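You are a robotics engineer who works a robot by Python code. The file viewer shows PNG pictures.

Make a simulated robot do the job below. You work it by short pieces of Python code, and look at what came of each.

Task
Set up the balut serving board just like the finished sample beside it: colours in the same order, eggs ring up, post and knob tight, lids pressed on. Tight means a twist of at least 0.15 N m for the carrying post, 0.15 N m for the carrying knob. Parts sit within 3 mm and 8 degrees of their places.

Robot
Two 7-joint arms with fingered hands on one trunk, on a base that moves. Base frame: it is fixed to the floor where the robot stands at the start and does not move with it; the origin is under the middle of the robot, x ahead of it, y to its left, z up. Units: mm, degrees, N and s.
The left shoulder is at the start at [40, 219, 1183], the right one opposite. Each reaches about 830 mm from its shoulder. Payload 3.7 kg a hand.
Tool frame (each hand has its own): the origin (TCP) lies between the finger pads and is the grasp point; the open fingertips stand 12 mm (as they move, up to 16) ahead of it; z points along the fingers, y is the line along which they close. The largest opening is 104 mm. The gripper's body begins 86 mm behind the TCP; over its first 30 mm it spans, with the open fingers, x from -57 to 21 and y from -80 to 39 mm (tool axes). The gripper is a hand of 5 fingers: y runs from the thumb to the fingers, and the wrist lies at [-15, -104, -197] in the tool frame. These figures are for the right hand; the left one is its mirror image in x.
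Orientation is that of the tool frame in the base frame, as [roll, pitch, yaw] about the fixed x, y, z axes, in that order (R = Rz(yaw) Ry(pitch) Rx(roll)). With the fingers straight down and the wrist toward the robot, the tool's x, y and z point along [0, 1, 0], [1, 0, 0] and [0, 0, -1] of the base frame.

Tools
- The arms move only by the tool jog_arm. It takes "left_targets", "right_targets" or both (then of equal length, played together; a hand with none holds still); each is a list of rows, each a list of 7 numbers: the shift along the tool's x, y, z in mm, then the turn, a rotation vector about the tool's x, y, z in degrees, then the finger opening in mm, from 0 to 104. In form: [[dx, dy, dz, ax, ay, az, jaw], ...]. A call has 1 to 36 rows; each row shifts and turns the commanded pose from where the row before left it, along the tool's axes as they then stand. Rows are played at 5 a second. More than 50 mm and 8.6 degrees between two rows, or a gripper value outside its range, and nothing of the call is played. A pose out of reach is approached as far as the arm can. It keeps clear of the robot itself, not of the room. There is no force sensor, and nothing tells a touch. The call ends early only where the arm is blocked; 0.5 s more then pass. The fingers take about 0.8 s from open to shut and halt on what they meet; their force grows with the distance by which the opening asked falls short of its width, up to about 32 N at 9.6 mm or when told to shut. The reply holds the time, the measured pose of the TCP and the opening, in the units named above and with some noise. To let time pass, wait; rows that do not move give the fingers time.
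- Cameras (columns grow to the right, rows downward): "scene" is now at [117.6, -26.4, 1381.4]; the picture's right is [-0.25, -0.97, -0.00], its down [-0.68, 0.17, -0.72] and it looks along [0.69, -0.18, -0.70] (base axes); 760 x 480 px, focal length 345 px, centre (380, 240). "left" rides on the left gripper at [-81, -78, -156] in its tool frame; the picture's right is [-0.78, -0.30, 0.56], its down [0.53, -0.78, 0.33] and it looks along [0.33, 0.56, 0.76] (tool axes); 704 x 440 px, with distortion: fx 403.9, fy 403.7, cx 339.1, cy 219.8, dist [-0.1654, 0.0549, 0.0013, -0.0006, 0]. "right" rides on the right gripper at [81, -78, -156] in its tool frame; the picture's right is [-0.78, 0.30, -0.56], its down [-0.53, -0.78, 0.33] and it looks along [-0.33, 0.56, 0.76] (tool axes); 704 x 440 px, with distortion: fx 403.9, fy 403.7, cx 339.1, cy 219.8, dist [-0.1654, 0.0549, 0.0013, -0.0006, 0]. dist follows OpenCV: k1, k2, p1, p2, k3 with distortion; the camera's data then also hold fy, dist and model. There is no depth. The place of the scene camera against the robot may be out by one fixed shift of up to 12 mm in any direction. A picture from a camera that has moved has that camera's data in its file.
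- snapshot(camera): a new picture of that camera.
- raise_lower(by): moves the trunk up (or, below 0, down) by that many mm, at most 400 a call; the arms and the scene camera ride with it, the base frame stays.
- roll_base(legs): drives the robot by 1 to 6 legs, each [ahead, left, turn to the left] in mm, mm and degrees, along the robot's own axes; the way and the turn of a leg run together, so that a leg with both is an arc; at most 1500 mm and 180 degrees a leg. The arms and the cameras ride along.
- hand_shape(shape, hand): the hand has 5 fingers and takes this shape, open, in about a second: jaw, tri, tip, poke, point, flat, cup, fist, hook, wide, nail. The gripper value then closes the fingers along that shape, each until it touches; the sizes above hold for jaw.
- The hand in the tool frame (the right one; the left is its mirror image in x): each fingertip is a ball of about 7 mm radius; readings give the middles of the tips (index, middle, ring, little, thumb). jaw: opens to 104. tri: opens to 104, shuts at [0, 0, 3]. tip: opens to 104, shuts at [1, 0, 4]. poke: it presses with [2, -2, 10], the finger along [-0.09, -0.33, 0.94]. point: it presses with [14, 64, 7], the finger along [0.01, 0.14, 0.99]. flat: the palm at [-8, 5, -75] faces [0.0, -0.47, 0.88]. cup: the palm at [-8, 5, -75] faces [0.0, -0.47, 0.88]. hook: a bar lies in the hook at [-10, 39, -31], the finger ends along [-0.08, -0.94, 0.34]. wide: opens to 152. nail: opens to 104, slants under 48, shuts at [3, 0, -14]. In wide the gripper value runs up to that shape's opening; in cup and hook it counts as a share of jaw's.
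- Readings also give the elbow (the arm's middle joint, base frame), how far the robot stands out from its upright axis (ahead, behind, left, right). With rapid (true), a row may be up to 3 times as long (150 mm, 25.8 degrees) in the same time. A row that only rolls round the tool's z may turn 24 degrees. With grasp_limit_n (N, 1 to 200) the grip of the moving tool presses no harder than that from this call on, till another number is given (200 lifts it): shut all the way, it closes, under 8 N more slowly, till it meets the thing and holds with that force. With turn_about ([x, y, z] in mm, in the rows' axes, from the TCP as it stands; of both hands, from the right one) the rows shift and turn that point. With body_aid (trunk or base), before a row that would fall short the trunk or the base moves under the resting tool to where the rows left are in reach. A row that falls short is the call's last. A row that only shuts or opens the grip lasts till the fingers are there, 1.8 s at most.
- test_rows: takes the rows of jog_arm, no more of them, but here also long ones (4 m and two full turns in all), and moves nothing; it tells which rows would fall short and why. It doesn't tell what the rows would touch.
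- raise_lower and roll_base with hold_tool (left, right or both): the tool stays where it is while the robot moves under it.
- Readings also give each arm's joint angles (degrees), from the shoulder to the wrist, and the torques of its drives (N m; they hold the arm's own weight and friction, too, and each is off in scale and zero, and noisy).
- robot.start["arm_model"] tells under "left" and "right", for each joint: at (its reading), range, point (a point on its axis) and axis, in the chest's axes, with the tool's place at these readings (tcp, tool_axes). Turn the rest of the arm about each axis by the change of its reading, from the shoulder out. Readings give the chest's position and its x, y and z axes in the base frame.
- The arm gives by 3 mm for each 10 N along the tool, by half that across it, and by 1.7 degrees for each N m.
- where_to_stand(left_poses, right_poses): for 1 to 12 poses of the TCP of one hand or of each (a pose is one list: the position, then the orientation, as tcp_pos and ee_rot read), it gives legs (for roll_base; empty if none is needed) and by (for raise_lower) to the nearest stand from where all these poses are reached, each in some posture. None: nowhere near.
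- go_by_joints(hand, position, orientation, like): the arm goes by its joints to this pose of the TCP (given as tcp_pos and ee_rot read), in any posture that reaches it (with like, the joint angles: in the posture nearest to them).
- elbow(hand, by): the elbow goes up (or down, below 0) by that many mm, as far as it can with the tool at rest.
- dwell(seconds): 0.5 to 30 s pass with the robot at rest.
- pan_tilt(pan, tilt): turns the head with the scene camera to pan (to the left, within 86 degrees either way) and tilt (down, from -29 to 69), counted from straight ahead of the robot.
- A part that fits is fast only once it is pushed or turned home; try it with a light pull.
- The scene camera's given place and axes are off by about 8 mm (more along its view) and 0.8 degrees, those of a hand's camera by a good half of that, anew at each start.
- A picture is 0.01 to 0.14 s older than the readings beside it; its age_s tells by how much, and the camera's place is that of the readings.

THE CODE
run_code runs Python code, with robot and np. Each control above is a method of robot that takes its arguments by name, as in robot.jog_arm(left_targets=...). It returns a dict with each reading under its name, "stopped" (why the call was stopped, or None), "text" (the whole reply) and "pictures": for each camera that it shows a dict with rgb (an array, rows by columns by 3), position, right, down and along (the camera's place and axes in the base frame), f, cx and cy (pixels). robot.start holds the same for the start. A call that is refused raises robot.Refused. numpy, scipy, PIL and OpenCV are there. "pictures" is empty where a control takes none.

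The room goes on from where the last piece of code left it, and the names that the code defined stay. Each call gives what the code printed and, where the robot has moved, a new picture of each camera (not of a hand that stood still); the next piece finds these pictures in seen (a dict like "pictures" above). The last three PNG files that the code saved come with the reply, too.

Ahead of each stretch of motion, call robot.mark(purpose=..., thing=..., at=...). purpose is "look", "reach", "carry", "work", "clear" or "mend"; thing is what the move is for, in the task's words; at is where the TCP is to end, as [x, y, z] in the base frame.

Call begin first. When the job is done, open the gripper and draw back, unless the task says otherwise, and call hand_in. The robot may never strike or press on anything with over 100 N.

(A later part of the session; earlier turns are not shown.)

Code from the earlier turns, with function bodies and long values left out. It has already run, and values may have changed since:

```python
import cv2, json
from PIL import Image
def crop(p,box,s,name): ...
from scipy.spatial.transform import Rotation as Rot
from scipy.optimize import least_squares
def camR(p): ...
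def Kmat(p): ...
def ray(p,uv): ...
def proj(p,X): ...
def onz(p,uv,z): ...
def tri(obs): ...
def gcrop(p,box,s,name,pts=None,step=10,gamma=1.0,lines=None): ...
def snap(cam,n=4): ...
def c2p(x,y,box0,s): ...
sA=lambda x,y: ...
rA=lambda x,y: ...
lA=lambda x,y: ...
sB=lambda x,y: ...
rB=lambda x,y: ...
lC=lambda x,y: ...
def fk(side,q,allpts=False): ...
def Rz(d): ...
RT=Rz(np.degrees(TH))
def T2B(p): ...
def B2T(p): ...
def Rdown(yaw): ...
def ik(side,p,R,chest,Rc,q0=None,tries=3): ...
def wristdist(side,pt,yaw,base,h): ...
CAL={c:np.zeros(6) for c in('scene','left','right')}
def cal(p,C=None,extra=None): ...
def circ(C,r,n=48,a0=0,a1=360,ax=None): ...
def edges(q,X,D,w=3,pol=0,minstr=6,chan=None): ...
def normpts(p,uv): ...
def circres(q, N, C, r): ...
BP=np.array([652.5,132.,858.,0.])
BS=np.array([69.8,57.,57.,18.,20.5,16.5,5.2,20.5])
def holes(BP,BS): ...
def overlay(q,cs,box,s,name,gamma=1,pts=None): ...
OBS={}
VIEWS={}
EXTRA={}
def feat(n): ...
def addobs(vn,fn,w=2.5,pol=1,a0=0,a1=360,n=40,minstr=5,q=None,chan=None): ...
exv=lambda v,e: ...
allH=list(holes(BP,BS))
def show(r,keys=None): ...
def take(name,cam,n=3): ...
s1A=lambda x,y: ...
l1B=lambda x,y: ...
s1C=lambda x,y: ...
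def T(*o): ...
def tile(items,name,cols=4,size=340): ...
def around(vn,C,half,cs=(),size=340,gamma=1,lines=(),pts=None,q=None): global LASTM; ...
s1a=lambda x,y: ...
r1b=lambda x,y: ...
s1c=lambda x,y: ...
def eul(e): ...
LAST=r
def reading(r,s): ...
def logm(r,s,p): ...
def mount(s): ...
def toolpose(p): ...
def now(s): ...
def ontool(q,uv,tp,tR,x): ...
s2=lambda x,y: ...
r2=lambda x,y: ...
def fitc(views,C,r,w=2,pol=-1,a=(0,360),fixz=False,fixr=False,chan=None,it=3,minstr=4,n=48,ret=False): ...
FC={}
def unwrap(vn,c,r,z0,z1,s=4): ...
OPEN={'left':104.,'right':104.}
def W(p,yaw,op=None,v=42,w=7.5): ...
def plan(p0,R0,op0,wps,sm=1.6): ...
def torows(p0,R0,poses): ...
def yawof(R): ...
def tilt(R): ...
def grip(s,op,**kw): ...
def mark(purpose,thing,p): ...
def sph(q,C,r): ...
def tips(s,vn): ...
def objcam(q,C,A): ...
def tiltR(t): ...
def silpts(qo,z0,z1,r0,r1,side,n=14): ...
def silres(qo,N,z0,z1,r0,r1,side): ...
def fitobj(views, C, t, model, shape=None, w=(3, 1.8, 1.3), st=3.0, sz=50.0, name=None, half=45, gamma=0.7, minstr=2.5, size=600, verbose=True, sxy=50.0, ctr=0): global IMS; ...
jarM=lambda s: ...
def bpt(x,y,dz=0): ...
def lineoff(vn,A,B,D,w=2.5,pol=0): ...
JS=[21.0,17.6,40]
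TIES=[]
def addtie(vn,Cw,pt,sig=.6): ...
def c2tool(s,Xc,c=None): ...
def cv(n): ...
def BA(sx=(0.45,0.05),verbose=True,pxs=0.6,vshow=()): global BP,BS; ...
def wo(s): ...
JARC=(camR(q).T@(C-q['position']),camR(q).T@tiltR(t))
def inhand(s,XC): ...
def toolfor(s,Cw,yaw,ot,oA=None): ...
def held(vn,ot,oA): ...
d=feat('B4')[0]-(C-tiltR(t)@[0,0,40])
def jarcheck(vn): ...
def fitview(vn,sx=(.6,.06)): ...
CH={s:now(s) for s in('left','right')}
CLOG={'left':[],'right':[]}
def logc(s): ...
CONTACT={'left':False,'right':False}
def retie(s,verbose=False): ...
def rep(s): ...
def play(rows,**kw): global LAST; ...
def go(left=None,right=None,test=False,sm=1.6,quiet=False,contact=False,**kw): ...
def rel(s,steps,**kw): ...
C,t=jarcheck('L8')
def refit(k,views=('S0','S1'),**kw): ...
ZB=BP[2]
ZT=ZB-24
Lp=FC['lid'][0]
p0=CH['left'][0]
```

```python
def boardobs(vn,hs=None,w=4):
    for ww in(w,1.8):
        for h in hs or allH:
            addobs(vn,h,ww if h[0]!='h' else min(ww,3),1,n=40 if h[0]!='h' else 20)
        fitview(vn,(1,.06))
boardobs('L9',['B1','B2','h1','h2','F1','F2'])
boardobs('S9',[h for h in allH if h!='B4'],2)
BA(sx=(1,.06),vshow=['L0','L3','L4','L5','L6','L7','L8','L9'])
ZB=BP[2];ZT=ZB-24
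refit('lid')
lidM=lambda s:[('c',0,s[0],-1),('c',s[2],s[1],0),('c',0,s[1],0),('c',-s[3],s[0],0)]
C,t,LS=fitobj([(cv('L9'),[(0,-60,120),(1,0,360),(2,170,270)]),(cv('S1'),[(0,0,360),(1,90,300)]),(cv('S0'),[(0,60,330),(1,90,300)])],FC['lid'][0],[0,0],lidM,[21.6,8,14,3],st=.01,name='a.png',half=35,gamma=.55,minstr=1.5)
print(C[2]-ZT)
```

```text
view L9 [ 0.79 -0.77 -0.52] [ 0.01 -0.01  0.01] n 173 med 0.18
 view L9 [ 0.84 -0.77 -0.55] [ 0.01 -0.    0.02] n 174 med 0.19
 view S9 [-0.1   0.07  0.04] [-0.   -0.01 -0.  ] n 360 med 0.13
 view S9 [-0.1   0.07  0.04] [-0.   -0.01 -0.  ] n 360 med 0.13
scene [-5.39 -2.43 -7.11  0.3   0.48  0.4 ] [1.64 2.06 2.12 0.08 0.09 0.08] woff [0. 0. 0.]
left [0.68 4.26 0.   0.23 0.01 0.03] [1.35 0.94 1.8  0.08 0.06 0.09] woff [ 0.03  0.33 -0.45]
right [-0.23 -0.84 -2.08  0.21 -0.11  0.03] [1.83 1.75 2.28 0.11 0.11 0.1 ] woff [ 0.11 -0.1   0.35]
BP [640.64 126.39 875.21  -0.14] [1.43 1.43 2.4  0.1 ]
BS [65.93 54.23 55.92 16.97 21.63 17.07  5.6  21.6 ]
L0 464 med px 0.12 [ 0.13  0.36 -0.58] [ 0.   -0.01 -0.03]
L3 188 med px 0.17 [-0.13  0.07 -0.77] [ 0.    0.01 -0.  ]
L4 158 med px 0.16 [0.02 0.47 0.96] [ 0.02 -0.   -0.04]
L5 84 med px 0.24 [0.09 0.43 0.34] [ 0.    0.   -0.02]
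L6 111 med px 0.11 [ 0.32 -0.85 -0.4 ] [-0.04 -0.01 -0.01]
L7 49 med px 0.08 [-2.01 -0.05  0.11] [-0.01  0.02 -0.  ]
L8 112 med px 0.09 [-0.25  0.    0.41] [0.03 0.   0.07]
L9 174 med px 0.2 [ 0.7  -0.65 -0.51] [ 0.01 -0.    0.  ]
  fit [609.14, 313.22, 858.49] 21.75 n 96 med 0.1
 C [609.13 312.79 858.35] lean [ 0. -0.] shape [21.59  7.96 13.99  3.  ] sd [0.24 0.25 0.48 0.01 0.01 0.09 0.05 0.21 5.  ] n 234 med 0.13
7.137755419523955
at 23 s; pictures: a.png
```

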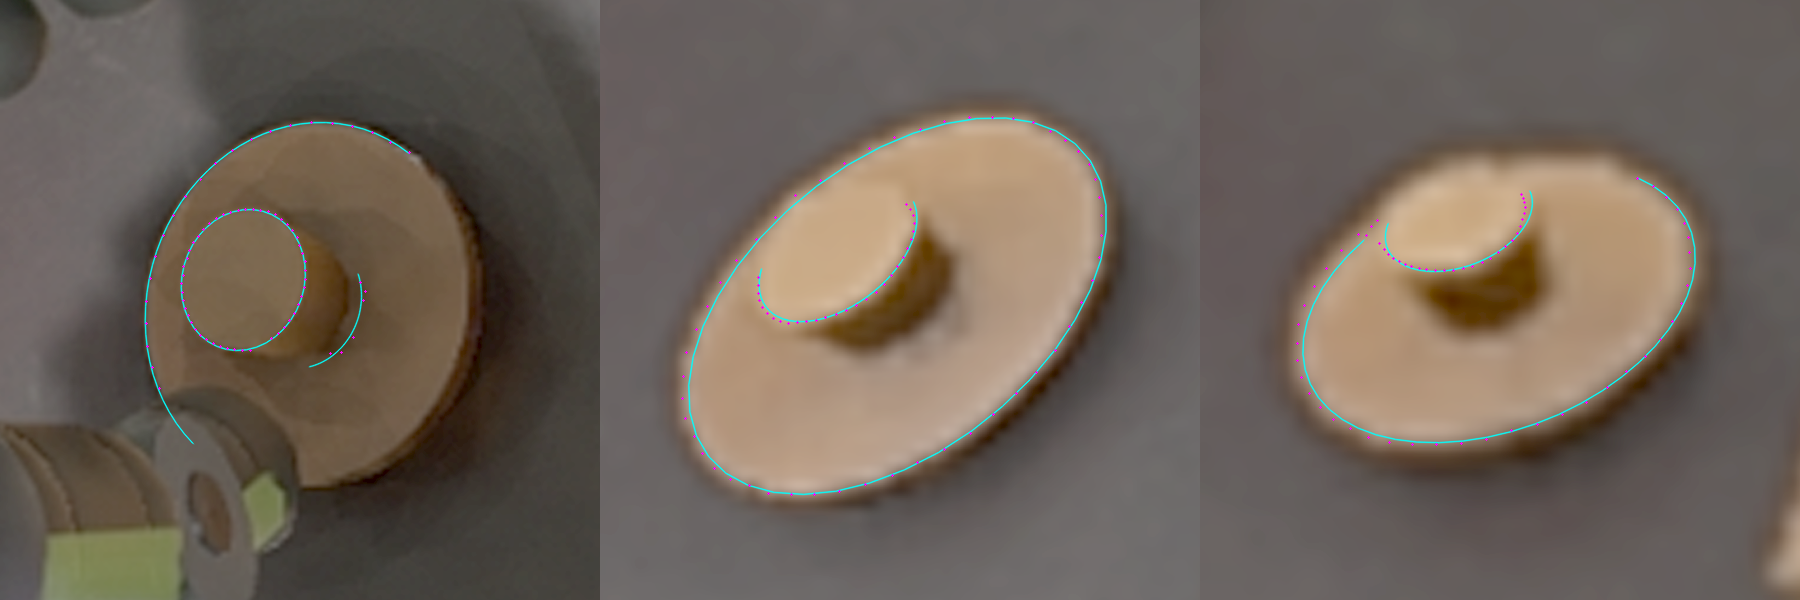

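```python
def toolview(vn):
    s=VIEWS[vn]['cam']; q=cv(vn); t,Rm=mount(s); c=CAL[s]; Rc=Rm@Rot.from_rotvec(np.radians(c[3:])).as_matrix()
    R=camR(q)@Rc.T; return q['position']-R@(t+Rm@c[:3]),R
def sync(vn,rot=.5):
    # put the dead-reckoned pose where the picture of the board says that the tool is
    s=VIEWS[vn]['cam']; p,R=toolview(vn); p0,R0=CH[s]; rv=Rot.from_matrix(R@R0.T).as_rotvec()
    with np.printoptions(precision=2): print(' sync',p-p0,np.degrees(rv))
    CH[s]=(p,Rot.from_rotvec(rv*rot).as_matrix()@R0)
sync('L9')
LID=C.copy(); g=LID+[0,0,12.3]
mark('reach','jar lid',g)
go(left=[W(g+[0,0,10],5,32,v=20),W(g,5,30,v=8)],sm=1.2)
grip('left',0,grasp_limit_n=20)
take('L10','left'); boardobs('L10',['B1','B2','h1','h2','F1','F2']); print(toolview('L10')[0]-CH['left'][0])
Image.fromarray(around('L10',LID,45,[(LID,21.6),(LID+[0,0,14],8)],size=800,gamma=.55)).save('a.png')
```

```text
sync [ 1.24  0.14 -2.78] [ 0.12 -0.12  0.02]
left cmd [609.1 312.8 870.6] yaw 5.0 | cam-cmd [-0.9  0.3  0.8] read-cmd [-0.8 -0.8  1.1] rot [0.04, -0.08, 0.01] | open 28.4 q [75, 75, -98, 128, -144, 61, -105] elb [329.0, 541.0, 1152.0]
left opening 9.8 tips [[-8.4, 6.8, 4.9], [9.5, 13.0, 4.6], [0.4, -14.3, 3.4]]
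 view L10 [ 0.88 -1.02 -0.28] [-0.   -0.03 -0.05] n 123 med 0.15
 view L10 [ 0.97 -1.16 -0.3 ] [ 0.   -0.02 -0.02] n 141 med 0.19
[ 0.3 -0.4  0.5]
at 25 s; pictures: scene, left, a.png
```

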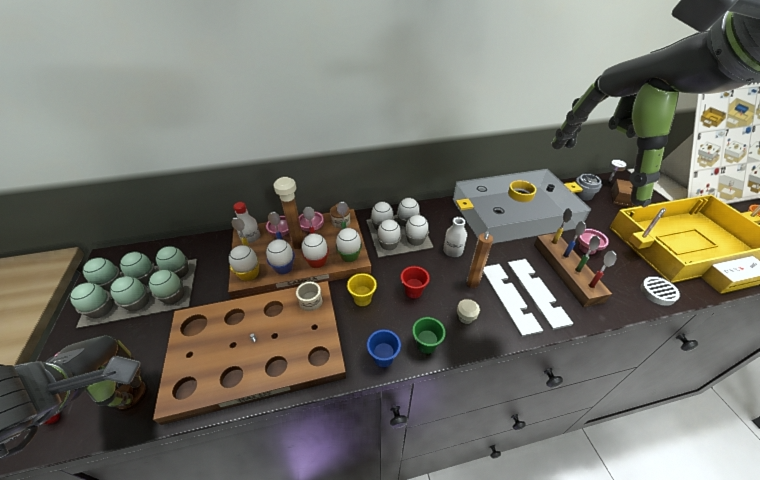

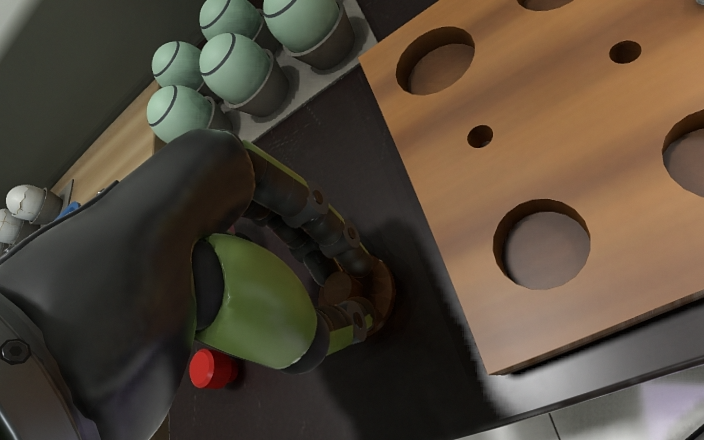

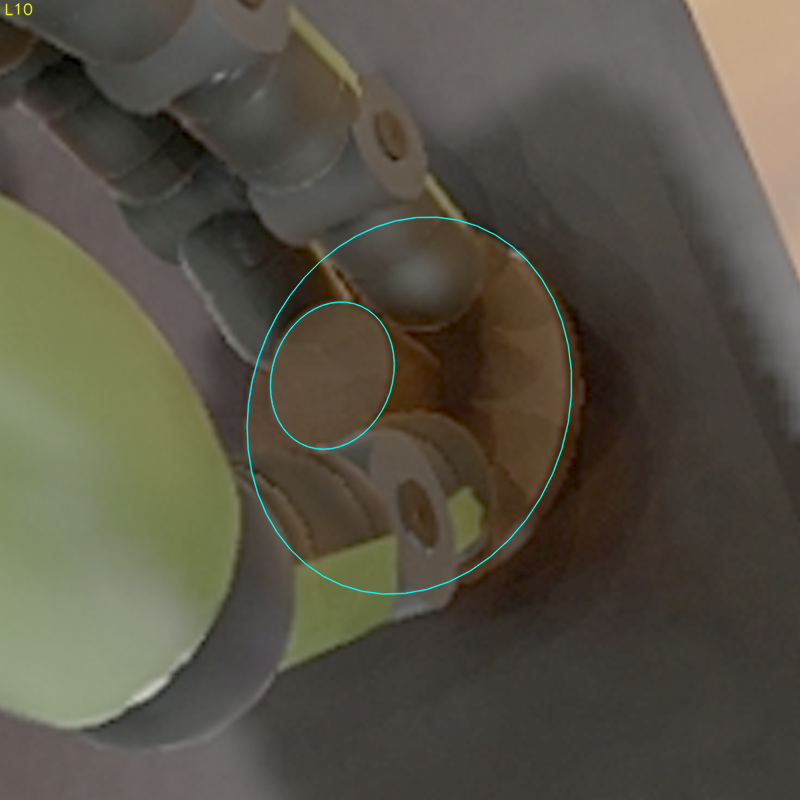

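```python
def tipsv(vn,ft):
    tp,tR=toolview(vn); return [tp+tR@np.array(f) for f in ft]
F10=[LAST['left_fingertips'][i] for i in(0,1,4)]; F3=[[-9.1,37.9,3.8],[9.1,38.6,4.2],[0.4,-38.3,2.8]]; F2=[[-8.9,58.0,2.9],[9.1,58.7,4.3],[-0.2,-59.1,1.7]]
ims=[]
for vn,ft in(('L10',F10),('L3',F3),('L2',F2)):
    tt=tipsv(vn,ft)
    for t_ in tt: ims.append(around(vn,t_,18,lines=[sph(cv(vn),t_,7)],size=450,gamma=.5))
tile(ims,'a.png',3,450)
tp,tR=toolview('L10'); print(tR.T@(LID+[0,0,8]-tp))
```

```text
[ 0.4 -0.3  4.8]
at 25 s; pictures: a.png
```

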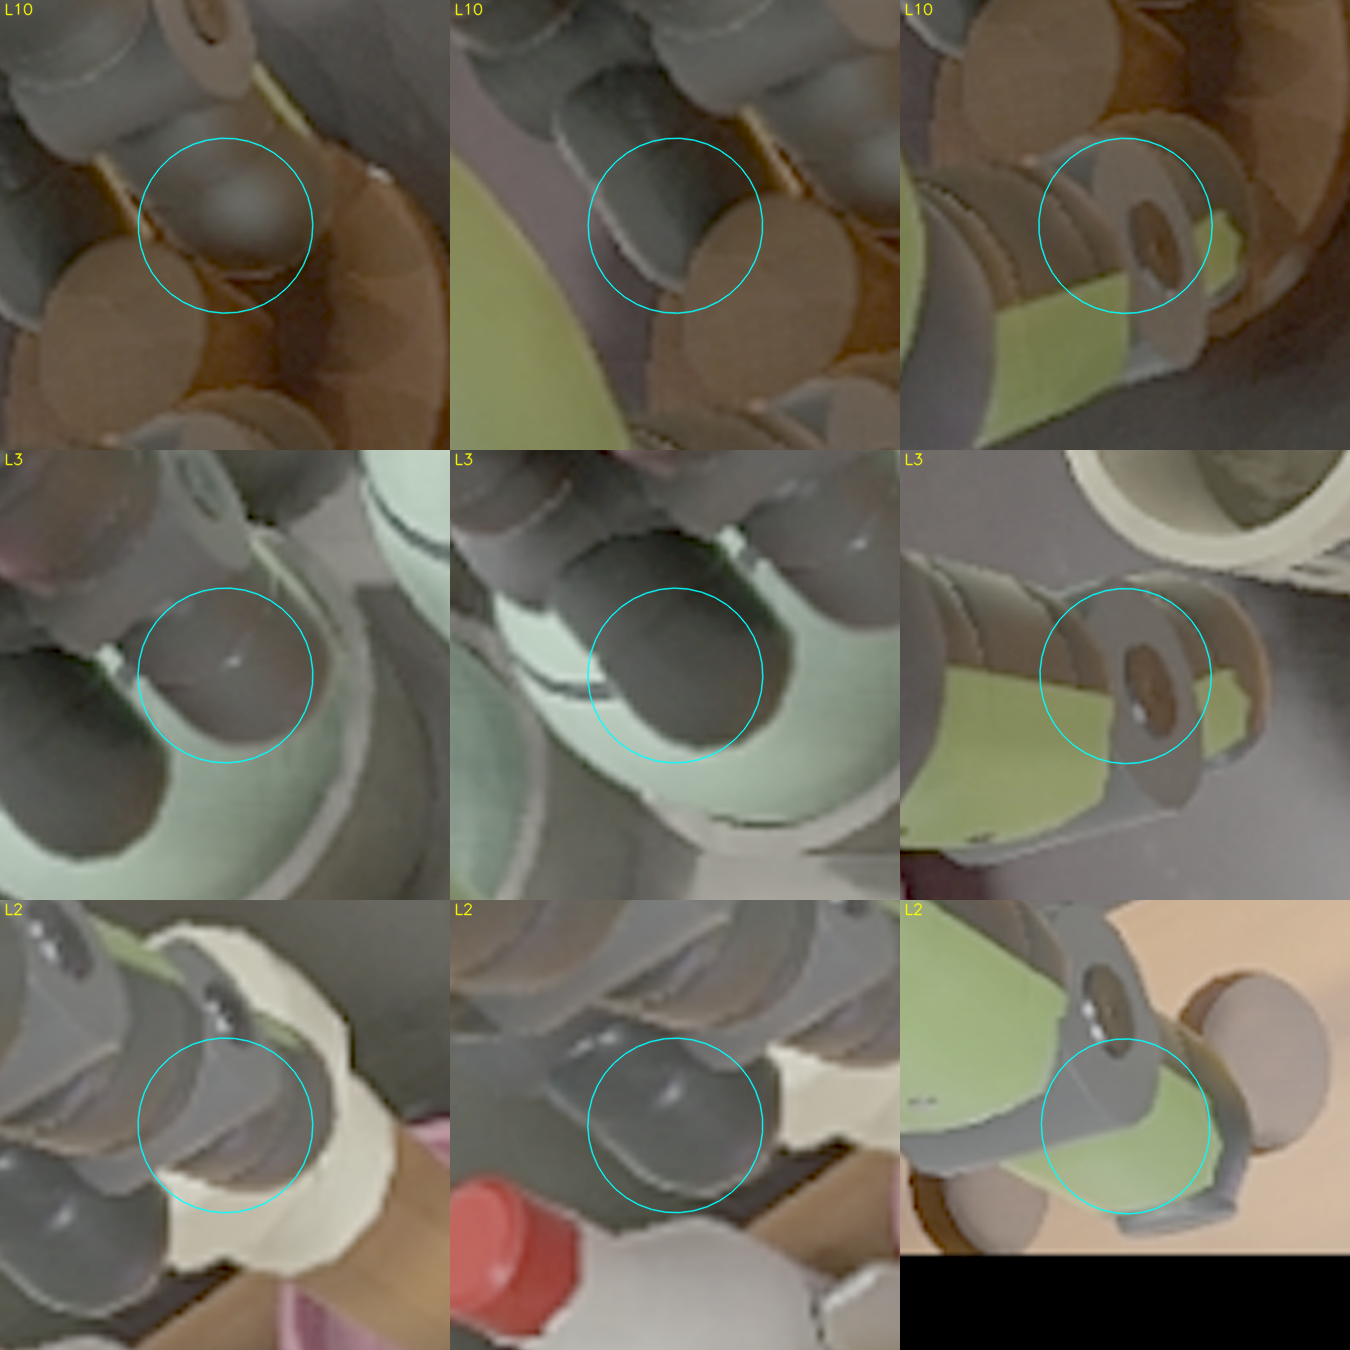

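```python
q=cv('L10'); LIDC=(camR(q).T@(LID-q['position']),camR(q).T@np.eye(3))
TIES.clear(); addtie('L10',LID+[0,0,8],[3.7,-0.1,6.4],.4)
BA(sx=(1,.06),vshow=['L0','L3','L6','L9','L10'])
ZB=BP[2];ZT=ZB-24
sync('L10'); lt,lA=inhand('left',LIDC); print(lt,lA[:,2]*57.3)
def toolfor(Cw,yaw,ot,oA=None):
    R=RT.T@Rdown(yaw)
    if oA is not None:
        a=R@oA[:,2]; R=Rot.from_rotvec(np.cross(a,[0,0,1.])).as_matrix()@R
    return np.array(Cw)-R@ot,R
JR=feat('B4')[0]+[0,0,28]
pp,RR=toolfor(JR+[0,0,7+6],-10,lt,lA); p0,R0_=CH['left']; print(pp)
mark('carry','jar lid',pp-[0,0,10])
go(left=[W(p0+[0,0,20],R0_,v=18),W(p0+[4,-12,55],R0_,v=30),W(pp+[-6,25,16],RR),W(pp,RR,v=14)])
take('L11','left');take('S11','scene',4)
```

```text
scene [-7.69 -1.32 -7.27  0.27  0.48  0.41] [1.6  1.62 1.64 0.08 0.09 0.08] woff [0. 0. 0.]
left [-0.96  6.2   2.43  0.21  0.01  0.06] [0.43 0.45 0.39 0.07 0.06 0.09] woff [ 0.22 -0.3  -0.14]
right [-1.76 -1.27 -2.    0.2  -0.15  0.05] [1.7  1.71 1.96 0.11 0.11 0.1 ] woff [0.02 0.45 0.08]
BP [640.39 129.07 873.75  -0.15] [1.39 1.39 1.49 0.1 ]
BS [66.01 54.24 55.98 17.03 21.65 17.09  5.62 21.62]
L0 464 med px 0.11 [-0.06  0.29 -0.35] [ 0.   -0.   -0.02]
L3 188 med px 0.16 [-0.2   0.25 -0.69] [ 0.    0.01 -0.01]
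L6 111 med px 0.1 [ 0.93 -0.79 -0.45] [-0.04 -0.02 -0.01]
L9 174 med px 0.2 [ 0.17 -0.41 -0.4 ] [0.01 0.   0.  ]
L10 141 med px 0.21 [ 0.42 -0.91 -0.25] [ 0.   -0.02 -0.02]
 sync [-0.03 -0.75  0.86] [ 0.05 -0.15  0.01]
[ 3.6 -0.  14.4] [  0.    0.2 -57.3]
[695.5  26.4 929.1]
left cmd [695.5  26.4 929.1] yaw -10.0 | cam-cmd [-0.6 -0.3  0.9] read-cmd [0.4 0.8 0.8] rot [0.01, 0.05, -0.11] | open 0.1 q [85, 23, -93, 104, -132, 76, -103] elb [527.0, 348.0, 1151.0]
at 29 s; pictures: scene, left
```

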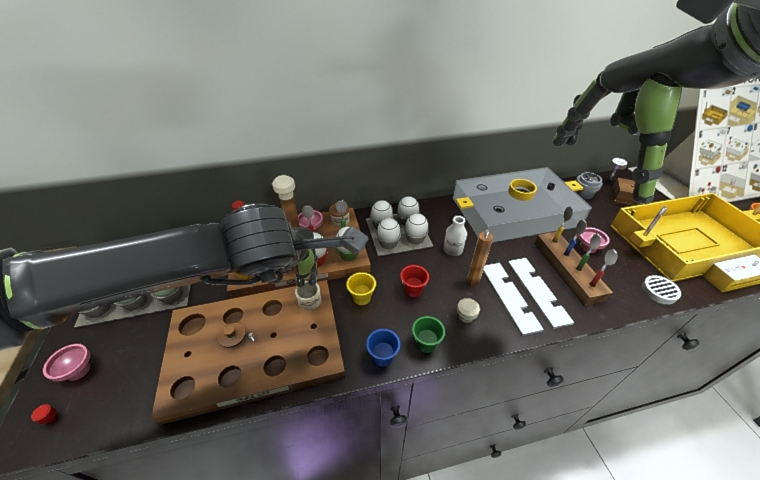

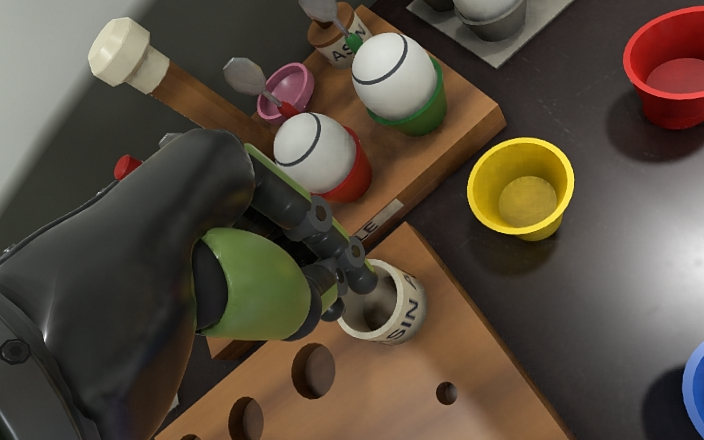

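```python
print(LAST['left_fingertips'])
boardobs('S11',['B1','B2','B3','h1','h3','h4','F1','F2','F3','F4'],3)
boardobs('L11',['B2','B3','h4'],4)
for k in('cY','cR'): addobs('L11',k,3,-1,chan={'cY':[.5,.5,0],'cR':[1,0,0]}[k])
fitview('L11',(1,.06))
q=cv('S11'); X=onz(q,(232,335),ZB+7); print(X)
C,t,_=fitobj([(q,[(0,0,360),(1,90,300)])],X,[0,0],lambda s:lidM([21.6,8,14,3]),st=3,sz=.3,name='a.png',half=60,gamma=.8,minstr=1.5)
tile([IMS[0],around('S11',BP[:3],150,holes(BP,BS).values(),size=600),around('L11',JR,40,[(JR,21),feat('B4')],size=600)],'a.png',3,600)
```

```text
[[-7.1, -1.3, 2.4], [9.6, -7.2, -2.3], [24.8, -5.6, -64.8], [37.3, -4.8, -69.6], [0.3, 8.3, -3.1]]
 view S11 [-0.19  0.    0.18] [ 0.   -0.   -0.01] n 321 med 0.13
 view S11 [-0.19  0.    0.18] [ 0.   -0.   -0.01] n 321 med 0.13
 view L11 [-0.08  0.8  -0.03] [0.01 0.   0.05] n 84 med 0.14
 view L11 [-0.07  0.83 -0.07] [0.02 0.   0.05] n 86 med 0.18
 view L11 [-0.06  0.87  0.03] [-0.01 -0.01  0.07] n 148 med 0.19
[652.4 159.2 880.8]
 C [654.78 160.71 880.74] lean [-0.57  0.15] shape [] sd [0.34 0.32 0.3  0.94 1.28] n 74 med 0.09
at 29 s; pictures: a.png
```

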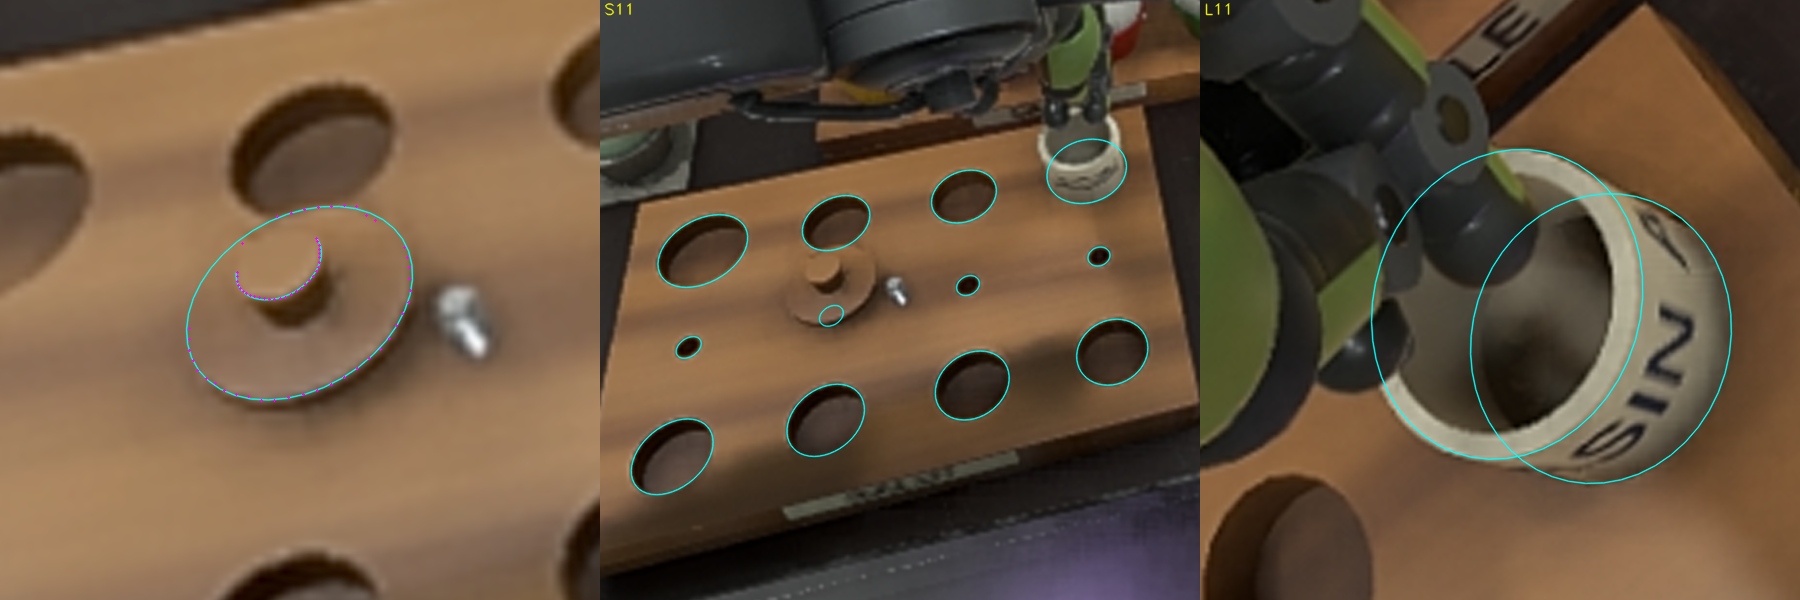

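```python
sync('L11'); LID=C.copy(); g=LID+[0,0,13]; p0,R0_=CH['left']
mark('mend','jar lid',g)
go(left=[W(p0+[-8,25,8],R0_,20),W(g+[0,-8,36],-5,32),W(g+[0,0,24],-5,32,v=15)])
take('L12','left'); boardobs('L12',['B3','h3','F3','h4','F4']); sync('L12')
C,t,_=fitobj([(cv('L12'),[(0,-60,300),(1,0,360)]),(cv('S11'),[(0,0,360),(1,90,300)])],LID,[0,0],lambda s:lidM([21.6,8,14,3]),st=.1,sz=.3,name='a.png',half=45,gamma=.7,minstr=1.5)
```

```text
sync [-0.52  0.38  0.8 ] [-0.    0.04 -0.03]
left cmd [654.8 160.7 917.7] yaw -5.0 | cam-cmd [-0.9 -0.9  0.1] read-cmd [-0.3  3.4  0.2] rot [-0.16, -0.27, 0.12] | open 15.6 q [83, 48, -95, 122, -136, 73, -102] elb [454.0, 463.0, 1152.0]
 view L12 [0.52 1.82 0.47] [ 0.03 -0.02 -0.  ] n 84 med 0.23
 view L12 [0.78 1.92 0.15] [ 0.03 -0.02 -0.01] n 136 med 0.22
 sync [0.15 0.8  0.15] [-0.13 -0.28  0.11]
 C [653.61 160.65 880.99] lean [-0. -0.] shape [] sd [0.13 0.1  0.25 0.1  0.1 ] n 157 med 0.19
at 31 s; pictures: scene, left, a.png
```

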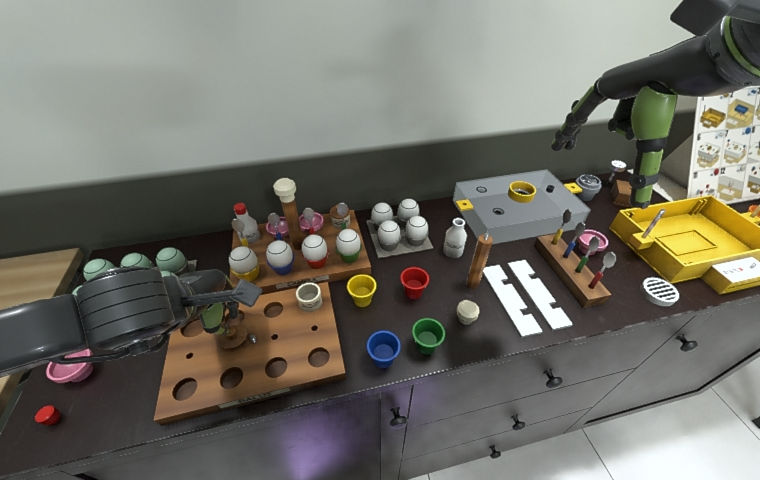

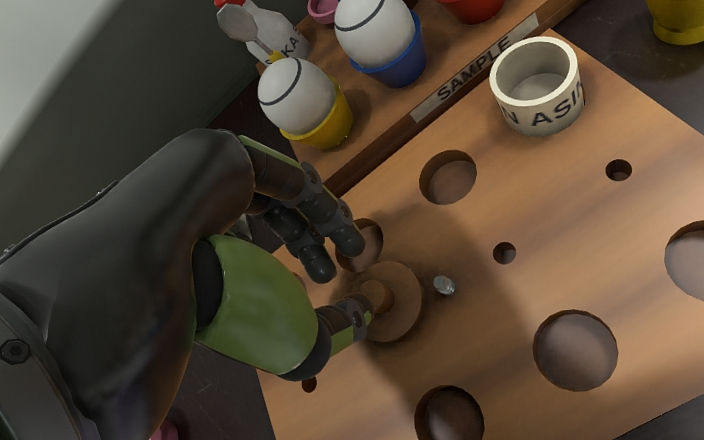

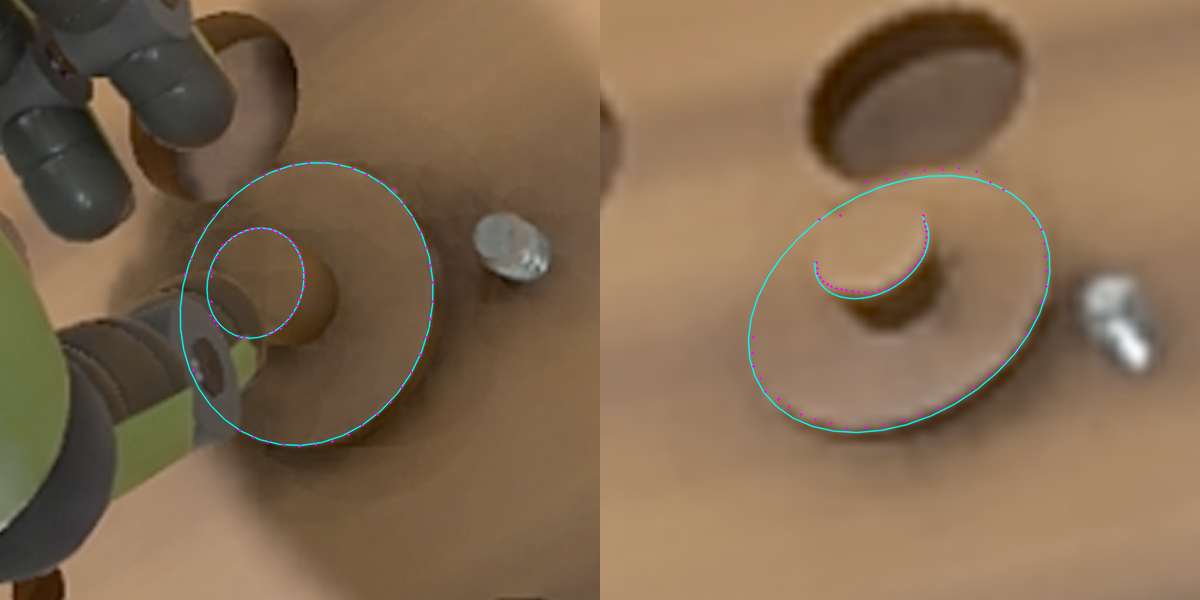

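```python
print(LAST['left_fingertips'],LAST['left_opening'])
LAST=robot.dwell(seconds=0.5); print(LAST['left_fingertips'],LAST['left_opening'])
```

```text
[[-7.8, 4.3, -0.8], [9.7, -0.6, -8.1], [25.0, -6.7, -55.5], [36.5, -7.4, -62.2], [-0.7, 8.9, -6.9]] 15.6
[[-9.2, 23.3, 4.0], [8.8, 23.8, 4.0], [25.0, -6.7, -55.5], [36.5, -7.4, -62.2], [0.4, -24.5, 2.7]] 32.7
at 32 s; pictures: scene, left
```

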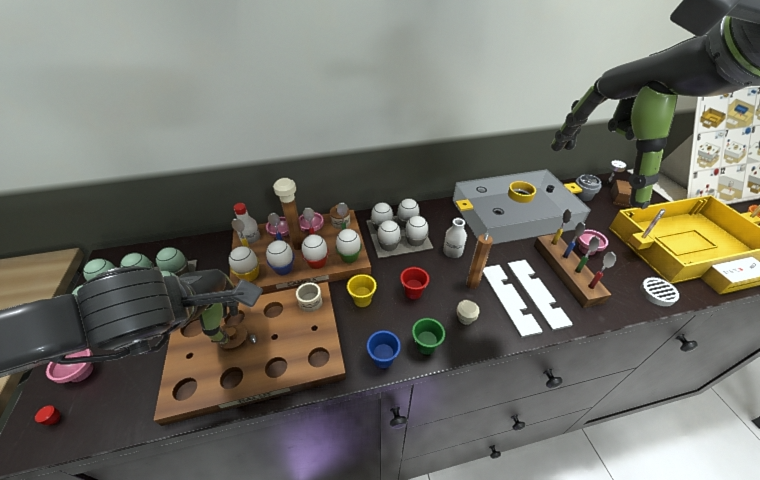

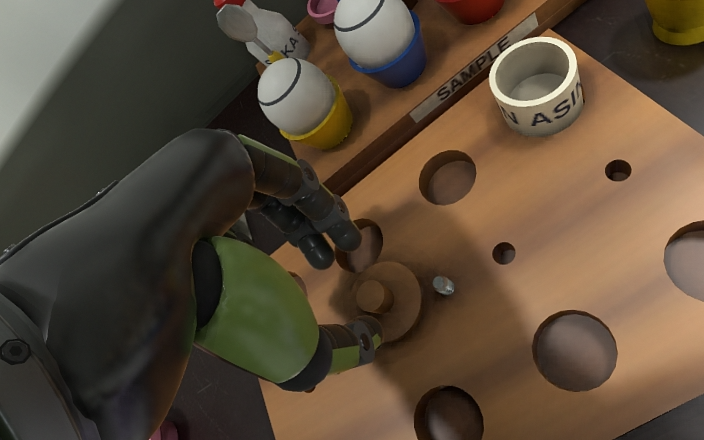

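```python
take('L13','left'); boardobs('L13',['B3','h3','F3','h4','F4','F2']); sync('L13')
C,t,_=fitobj([(cv('L13'),[(0,-120,150),(1,0,360)])],C,[0,0],lambda s:lidM([21.6,8,14,3]),st=.1,sz=.2,name='a.png',half=45,gamma=.7,minstr=1.5)
LID=C.copy(); g=LID+[0,0,13]
go(left=[W(g+[0,0,10],-5,32,v=12),W(g,-5,32,v=7)],sm=1.2)
grip('left',6,grasp_limit_n=12)
LAST=robot.dwell(seconds=0.5); print(LAST['left_fingertips'],LAST['left_opening'])
take('L14','left'); boardobs('L14',['B3','h3','F3','h4','F4','F2']); print(toolview('L14')[0]-CH['left'][0])
Image.fromarray(around('L14',LID,45,[(LID,21.6),(LID+[0,0,14],8)],size=800,gamma=.55)).save('a.png')
```

```text
view L13 [0.47 1.68 0.72] [ 0.03 -0.01 -0.01] n 106 med 0.20
 view L13 [0.63 1.79 0.49] [ 0.03 -0.02 -0.01] n 161 med 0.24
 sync [-0.15 -0.23  0.23] [-0.06 -0.13  0.05]
 C [653.54 160.85 881.08] lean [-0.01  0.  ] shape [] sd [0.12 0.09 0.19 0.1  0.1 ] n 80 med 0.15
left cmd [653.5 160.9 894.1] yaw -5.0 | cam-cmd [ 1.  -0.1  0.4] read-cmd [1.5 0.  0.1] rot [0.11, 0.46, 0.01] | open 32.7 q [80, 47, -96, 120, -139, 71, -102] elb [457.0, 458.0, 1140.0]
left opening 22.8 tips [[-9.4, 17.6, 3.9], [8.5, 21.1, 4.3], [0.4, -20.4, 3.2]]
[[-9.4, 17.6, 3.9], [8.5, 21.1, 4.3], [24.9, -7.1, -61.5], [35.4, -8.3, -66.9], [0.4, -20.4, 3.2]] 25.0
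 view L14 [0.14 0.24 0.23] [-0.   -0.    0.03] n 157 med 0.28
 view L14 [0.3  0.3  0.01] [-0.01 -0.01  0.01] n 158 med 0.29
[ 0.5 -0.2  0.7]
at 34 s; pictures: scene, left, a.png
```

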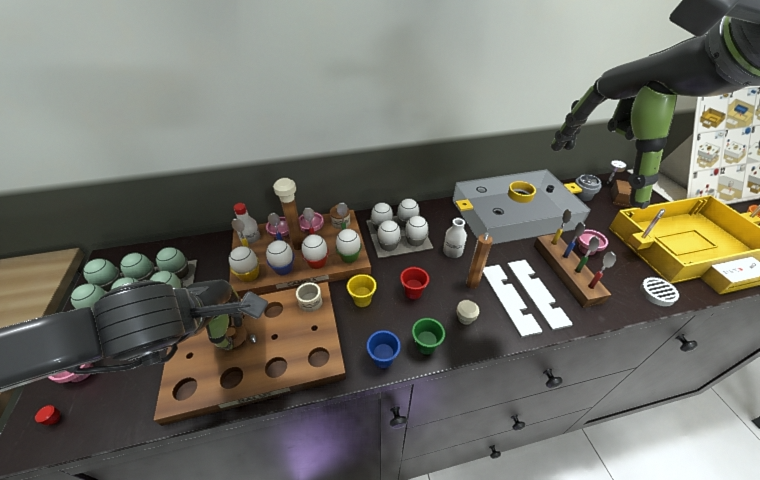

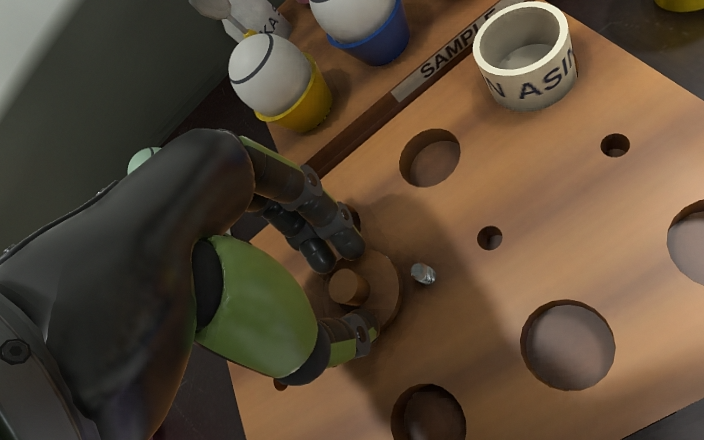

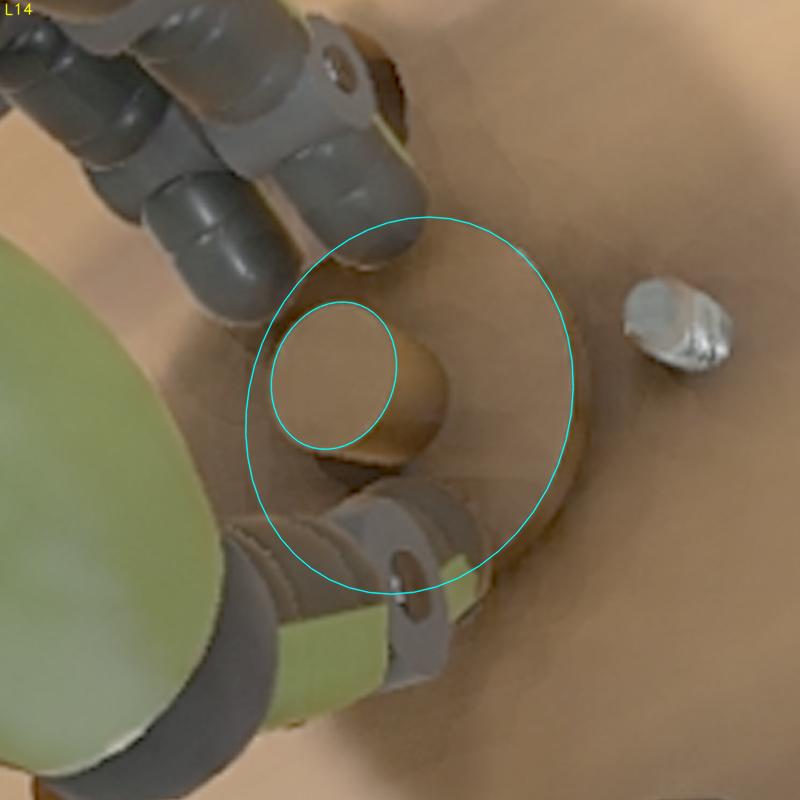

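```python
rel('left',[([0,0,2.5],None,6,4)],sm=1)
LAST=robot.dwell(seconds=0.8); print(LAST['left_fingertips'],LAST['left_opening'])
take('L15','left'); boardobs('L15',['B3','h3','F3','h4','F4','F2']); print(toolview('L15')[0]-CH['left'][0])
Image.fromarray(around('L15',LID,45,[(LID,21.6),(LID+[0,0,14],8)],size=800,gamma=.55)).save('a.png')
```

```text
left cmd [653.5 160.9 896.6] yaw -5.0 | cam-cmd [1.3 0.6 0.8] read-cmd [ 1.7 -1.4 -0.5] rot [0.1, 0.53, -0.09] | open 25.1 q [80, 47, -96, 121, -139, 71, -102] elb [456.0, 461.0, 1141.0]
[[-9.1, 18.2, 3.7], [8.5, 21.1, 4.3], [25.1, -4.7, -65.1], [37.1, -6.8, -70.2], [0.9, -20.4, 2.9]] 25.1
 view L15 [-0.79 -0.92 -1.69] [-0.01  0.03  0.03] n 109 med 0.17
 view L15 [-0.91 -0.98 -1.78] [-0.02  0.    0.06] n 156 med 0.25
[ 0.5 -0.6 -0.8]
at 36 s; pictures: scene, a.png
```

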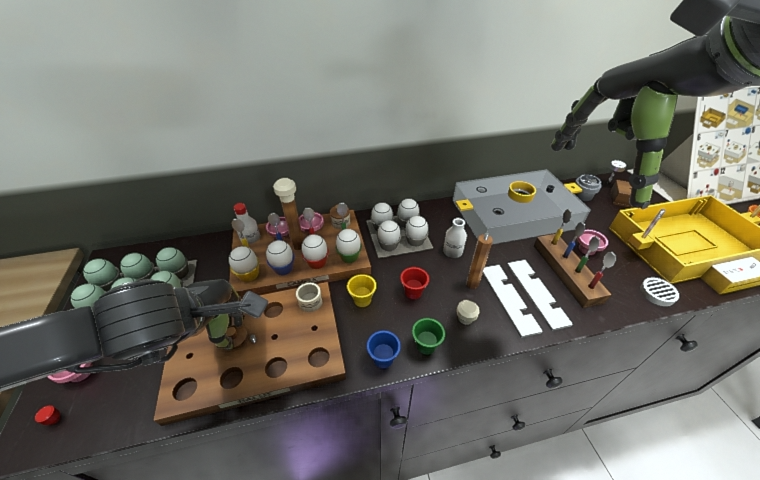

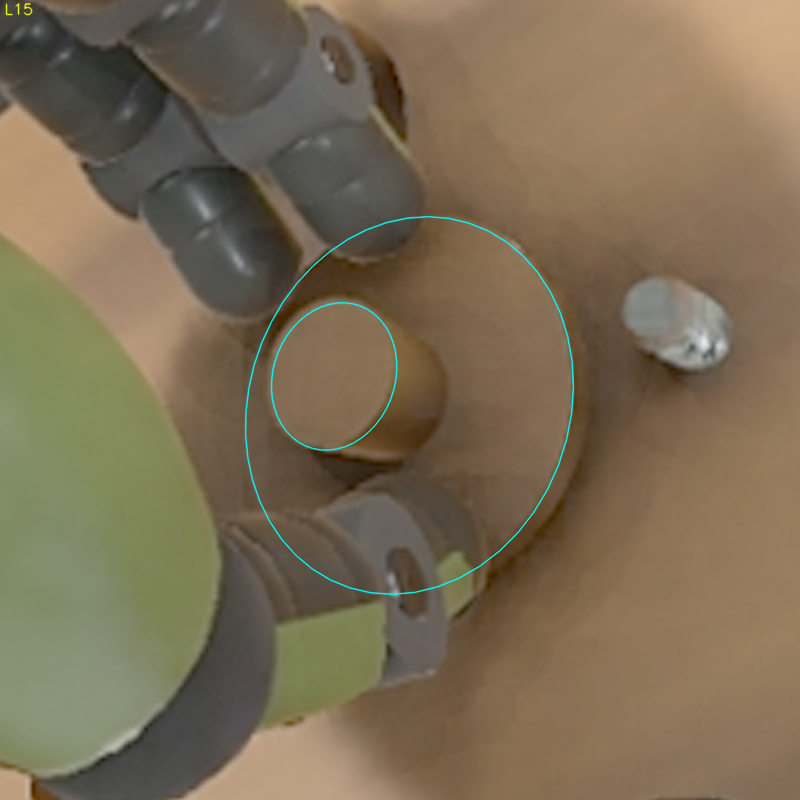

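```python
print(LAST['text'])
take('S15','scene',8); boardobs('S15',['B3','h3','h4','F1','F2','F3','F4'],3)
for vn in('L13','L14','L15'):
    fitobj([(cv(vn),[(0,-120,-10) if vn!='L13' else (0,-120,150),(1,0,360)])],LID,[0,0],lambda s:lidM([21.6,8,14,3]),st=2,sz=2,minstr=1.5); print(toolview(vn)[0])
ft=[LAST['left_fingertips'][i] for i in(0,1,4)]; tt=tipsv('L15',ft); print(np.array(tt)-LID)
tile([around('S15',LID+[0,0,10],50,[(LID,21.6)],lines=[sph(cv('S15'),t_,7) for t_ in tt],size=750,gamma=.6),around('L15',LID+[0,0,8],35,lines=[sph(cv('L15'),t_,7) for t_ in tt],size=750,gamma=.6)],'a.png',2,750)
```

```text
time_s: 35.8
left_tcp_pos: [672.8, 34.0, 895.2]
left_ee_rot: [-179.7, 0.0, 74.3]
left_opening: 25.1
left_shape: tri
left_fingertips: [[-9.1, 18.2, 3.7], [8.5, 21.1, 4.3], [25.1, -4.7, -65.1], [37.1, -6.8, -70.2], [0.9, -20.4, 2.9]]
left_joint angles: [80.2, 47.2, -96.3, 120.6, -139.1, 71.4, -101.6]
left_joint torques: [11.4, 0.85, 5.9, 1.67, -0.74, -0.23, -0.07]
left_elbow: [534.0, 367.5, 1141.4]
right_tcp_pos: [494.3, -413.9, 1182.7]
right_ee_rot: [-179.9, -0.1, 79.3]
right_opening: 102.1
right_shape: tri
right_fingertips: [[8.6, 58.1, 3.1], [-8.5, 58.6, 4.0], [-25.2, -6.7, -54.8], [-36.3, -8.4, -61.7], [0.9, -59.9, 2.3]]
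right_joint angles: [3.3, 106.6, 30.6, 122.6, -80.4, 79.2, -139.4]
right_joint torques: [5.69, 11.08, 4.49, -2.68, -0.45, -0.6, 0.16]
right_elbow: [144.4, -536.0, 1284.3]
trunk travel left (down, up): [-419.0, 52.0]
robot x, y, heading: [189.6, -15.9, -11.0]
stands out: [525.0, 331.0, 503.0, 596.0]
chest position: [191.7, -17.8, 1181.5]
chest axes: [[0.9823, -0.1872, -0.0013], [0.1872, 0.9823, 0.0008], [0.0011, -0.001, 1.0]]
head pan, tilt: [-14.2, 44.2]
 view S15 [-0.15  0.08  0.02] [-0. -0.  0.] n 240 med 0.13
 view S15 [-0.16  0.07  0.03] [-0.   -0.01  0.  ] n 240 med 0.13
 C [653.02 160.51 882.08] lean [0.13 0.01] shape [] sd [0.34 0.23 0.61 0.35 0.45] n 81 med 0.09
[654.8 161.3 918.1]
 C [652.88 160.64 882.1 ] lean [0.19 0.07] shape [] sd [0.46 0.28 0.63 0.78 0.63] n 65 med 0.09
[654.1 160.7 894.7]
 C [653.   160.22 883.14] lean [ 0.32 -0.32] shape [] sd [0.46 0.27 0.64 0.75 0.61] n 64 med 0.10
[654.1 160.2 895.8]
[[ 17.8 -11.3  10.9]
 [ 22.2   6.   10.2]
 [-19.8   2.   12. ]]
at 36 s; pictures: a.png
```

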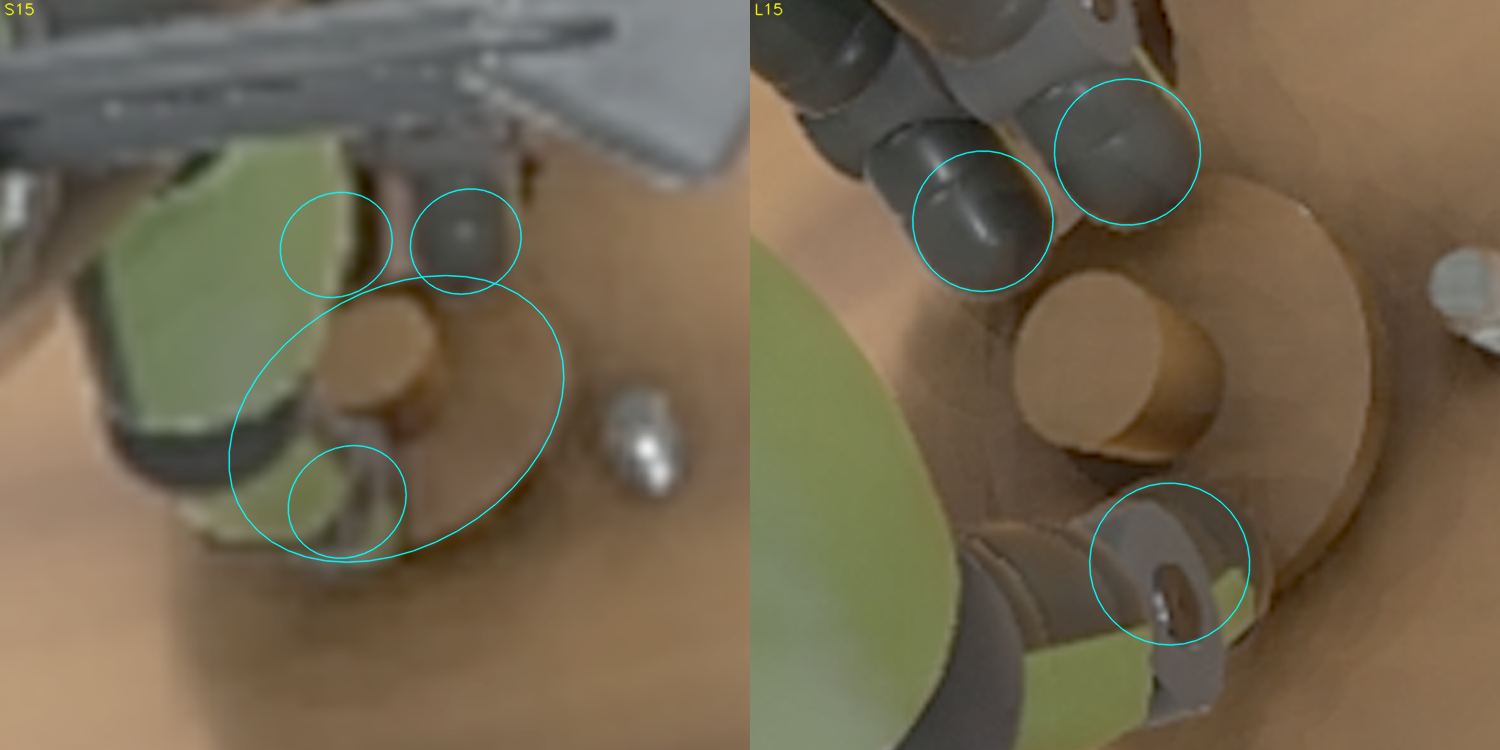

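```python
def shift(a,b,box):
    x0,y0,x1,y1=box; A=cv2.cvtColor(a,cv2.COLOR_RGB2GRAY).astype(np.float32); B=cv2.cvtColor(b,cv2.COLOR_RGB2GRAY).astype(np.float32)
    Wm=np.array([[1,0,x0],[0,1,y0]],np.float32)
    try:
        cc,Wm=cv2.findTransformECC(A[y0:y1,x0:x1],B,Wm,cv2.MOTION_TRANSLATION,(3,100,1e-6),None,1)
    except Exception as e: return None
    return np.round(Wm[:,2]-[x0,y0],2).tolist(),round(cc,3)
a,b=VIEWS['L14']['rgb'],VIEWS['L15']['rgb']
for n,box in dict(knob=(335,270,378,305),rim=(385,262,408,315),stud=(408,258,440,290),h3=(472,222,506,254),F2=(385,380,470,436),B3=(395,122,465,192),idx=(330,225,368,262),thumb=(340,312,380,360)).items(): print(n,shift(a,b,box))
d=np.clip(128+4*(a.astype(int)-b),0,255).astype(np.uint8)
tile([cv2.resize(x[210:370,290:450],(560,560),interpolation=cv2.INTER_CUBIC) for x in((255*(a/255)**.6).astype(np.uint8),(255*(b/255)**.6).astype(np.uint8),d)],'a.png',3,560)
```

```text
knob ([0.01, -0.35], 0.994)
rim ([0.05, -0.16], 0.993)
stud ([0.01, 0.45], 0.96)
h3 ([-0.57, 0.72], 0.996)
F2 ([-0.05, -0.11], 0.99)
B3 ([-0.37, 0.9], 0.997)
idx ([0.01, -0.33], 0.967)
thumb ([-0.42, -0.23], 0.979)
at 36 s; pictures: a.png
```

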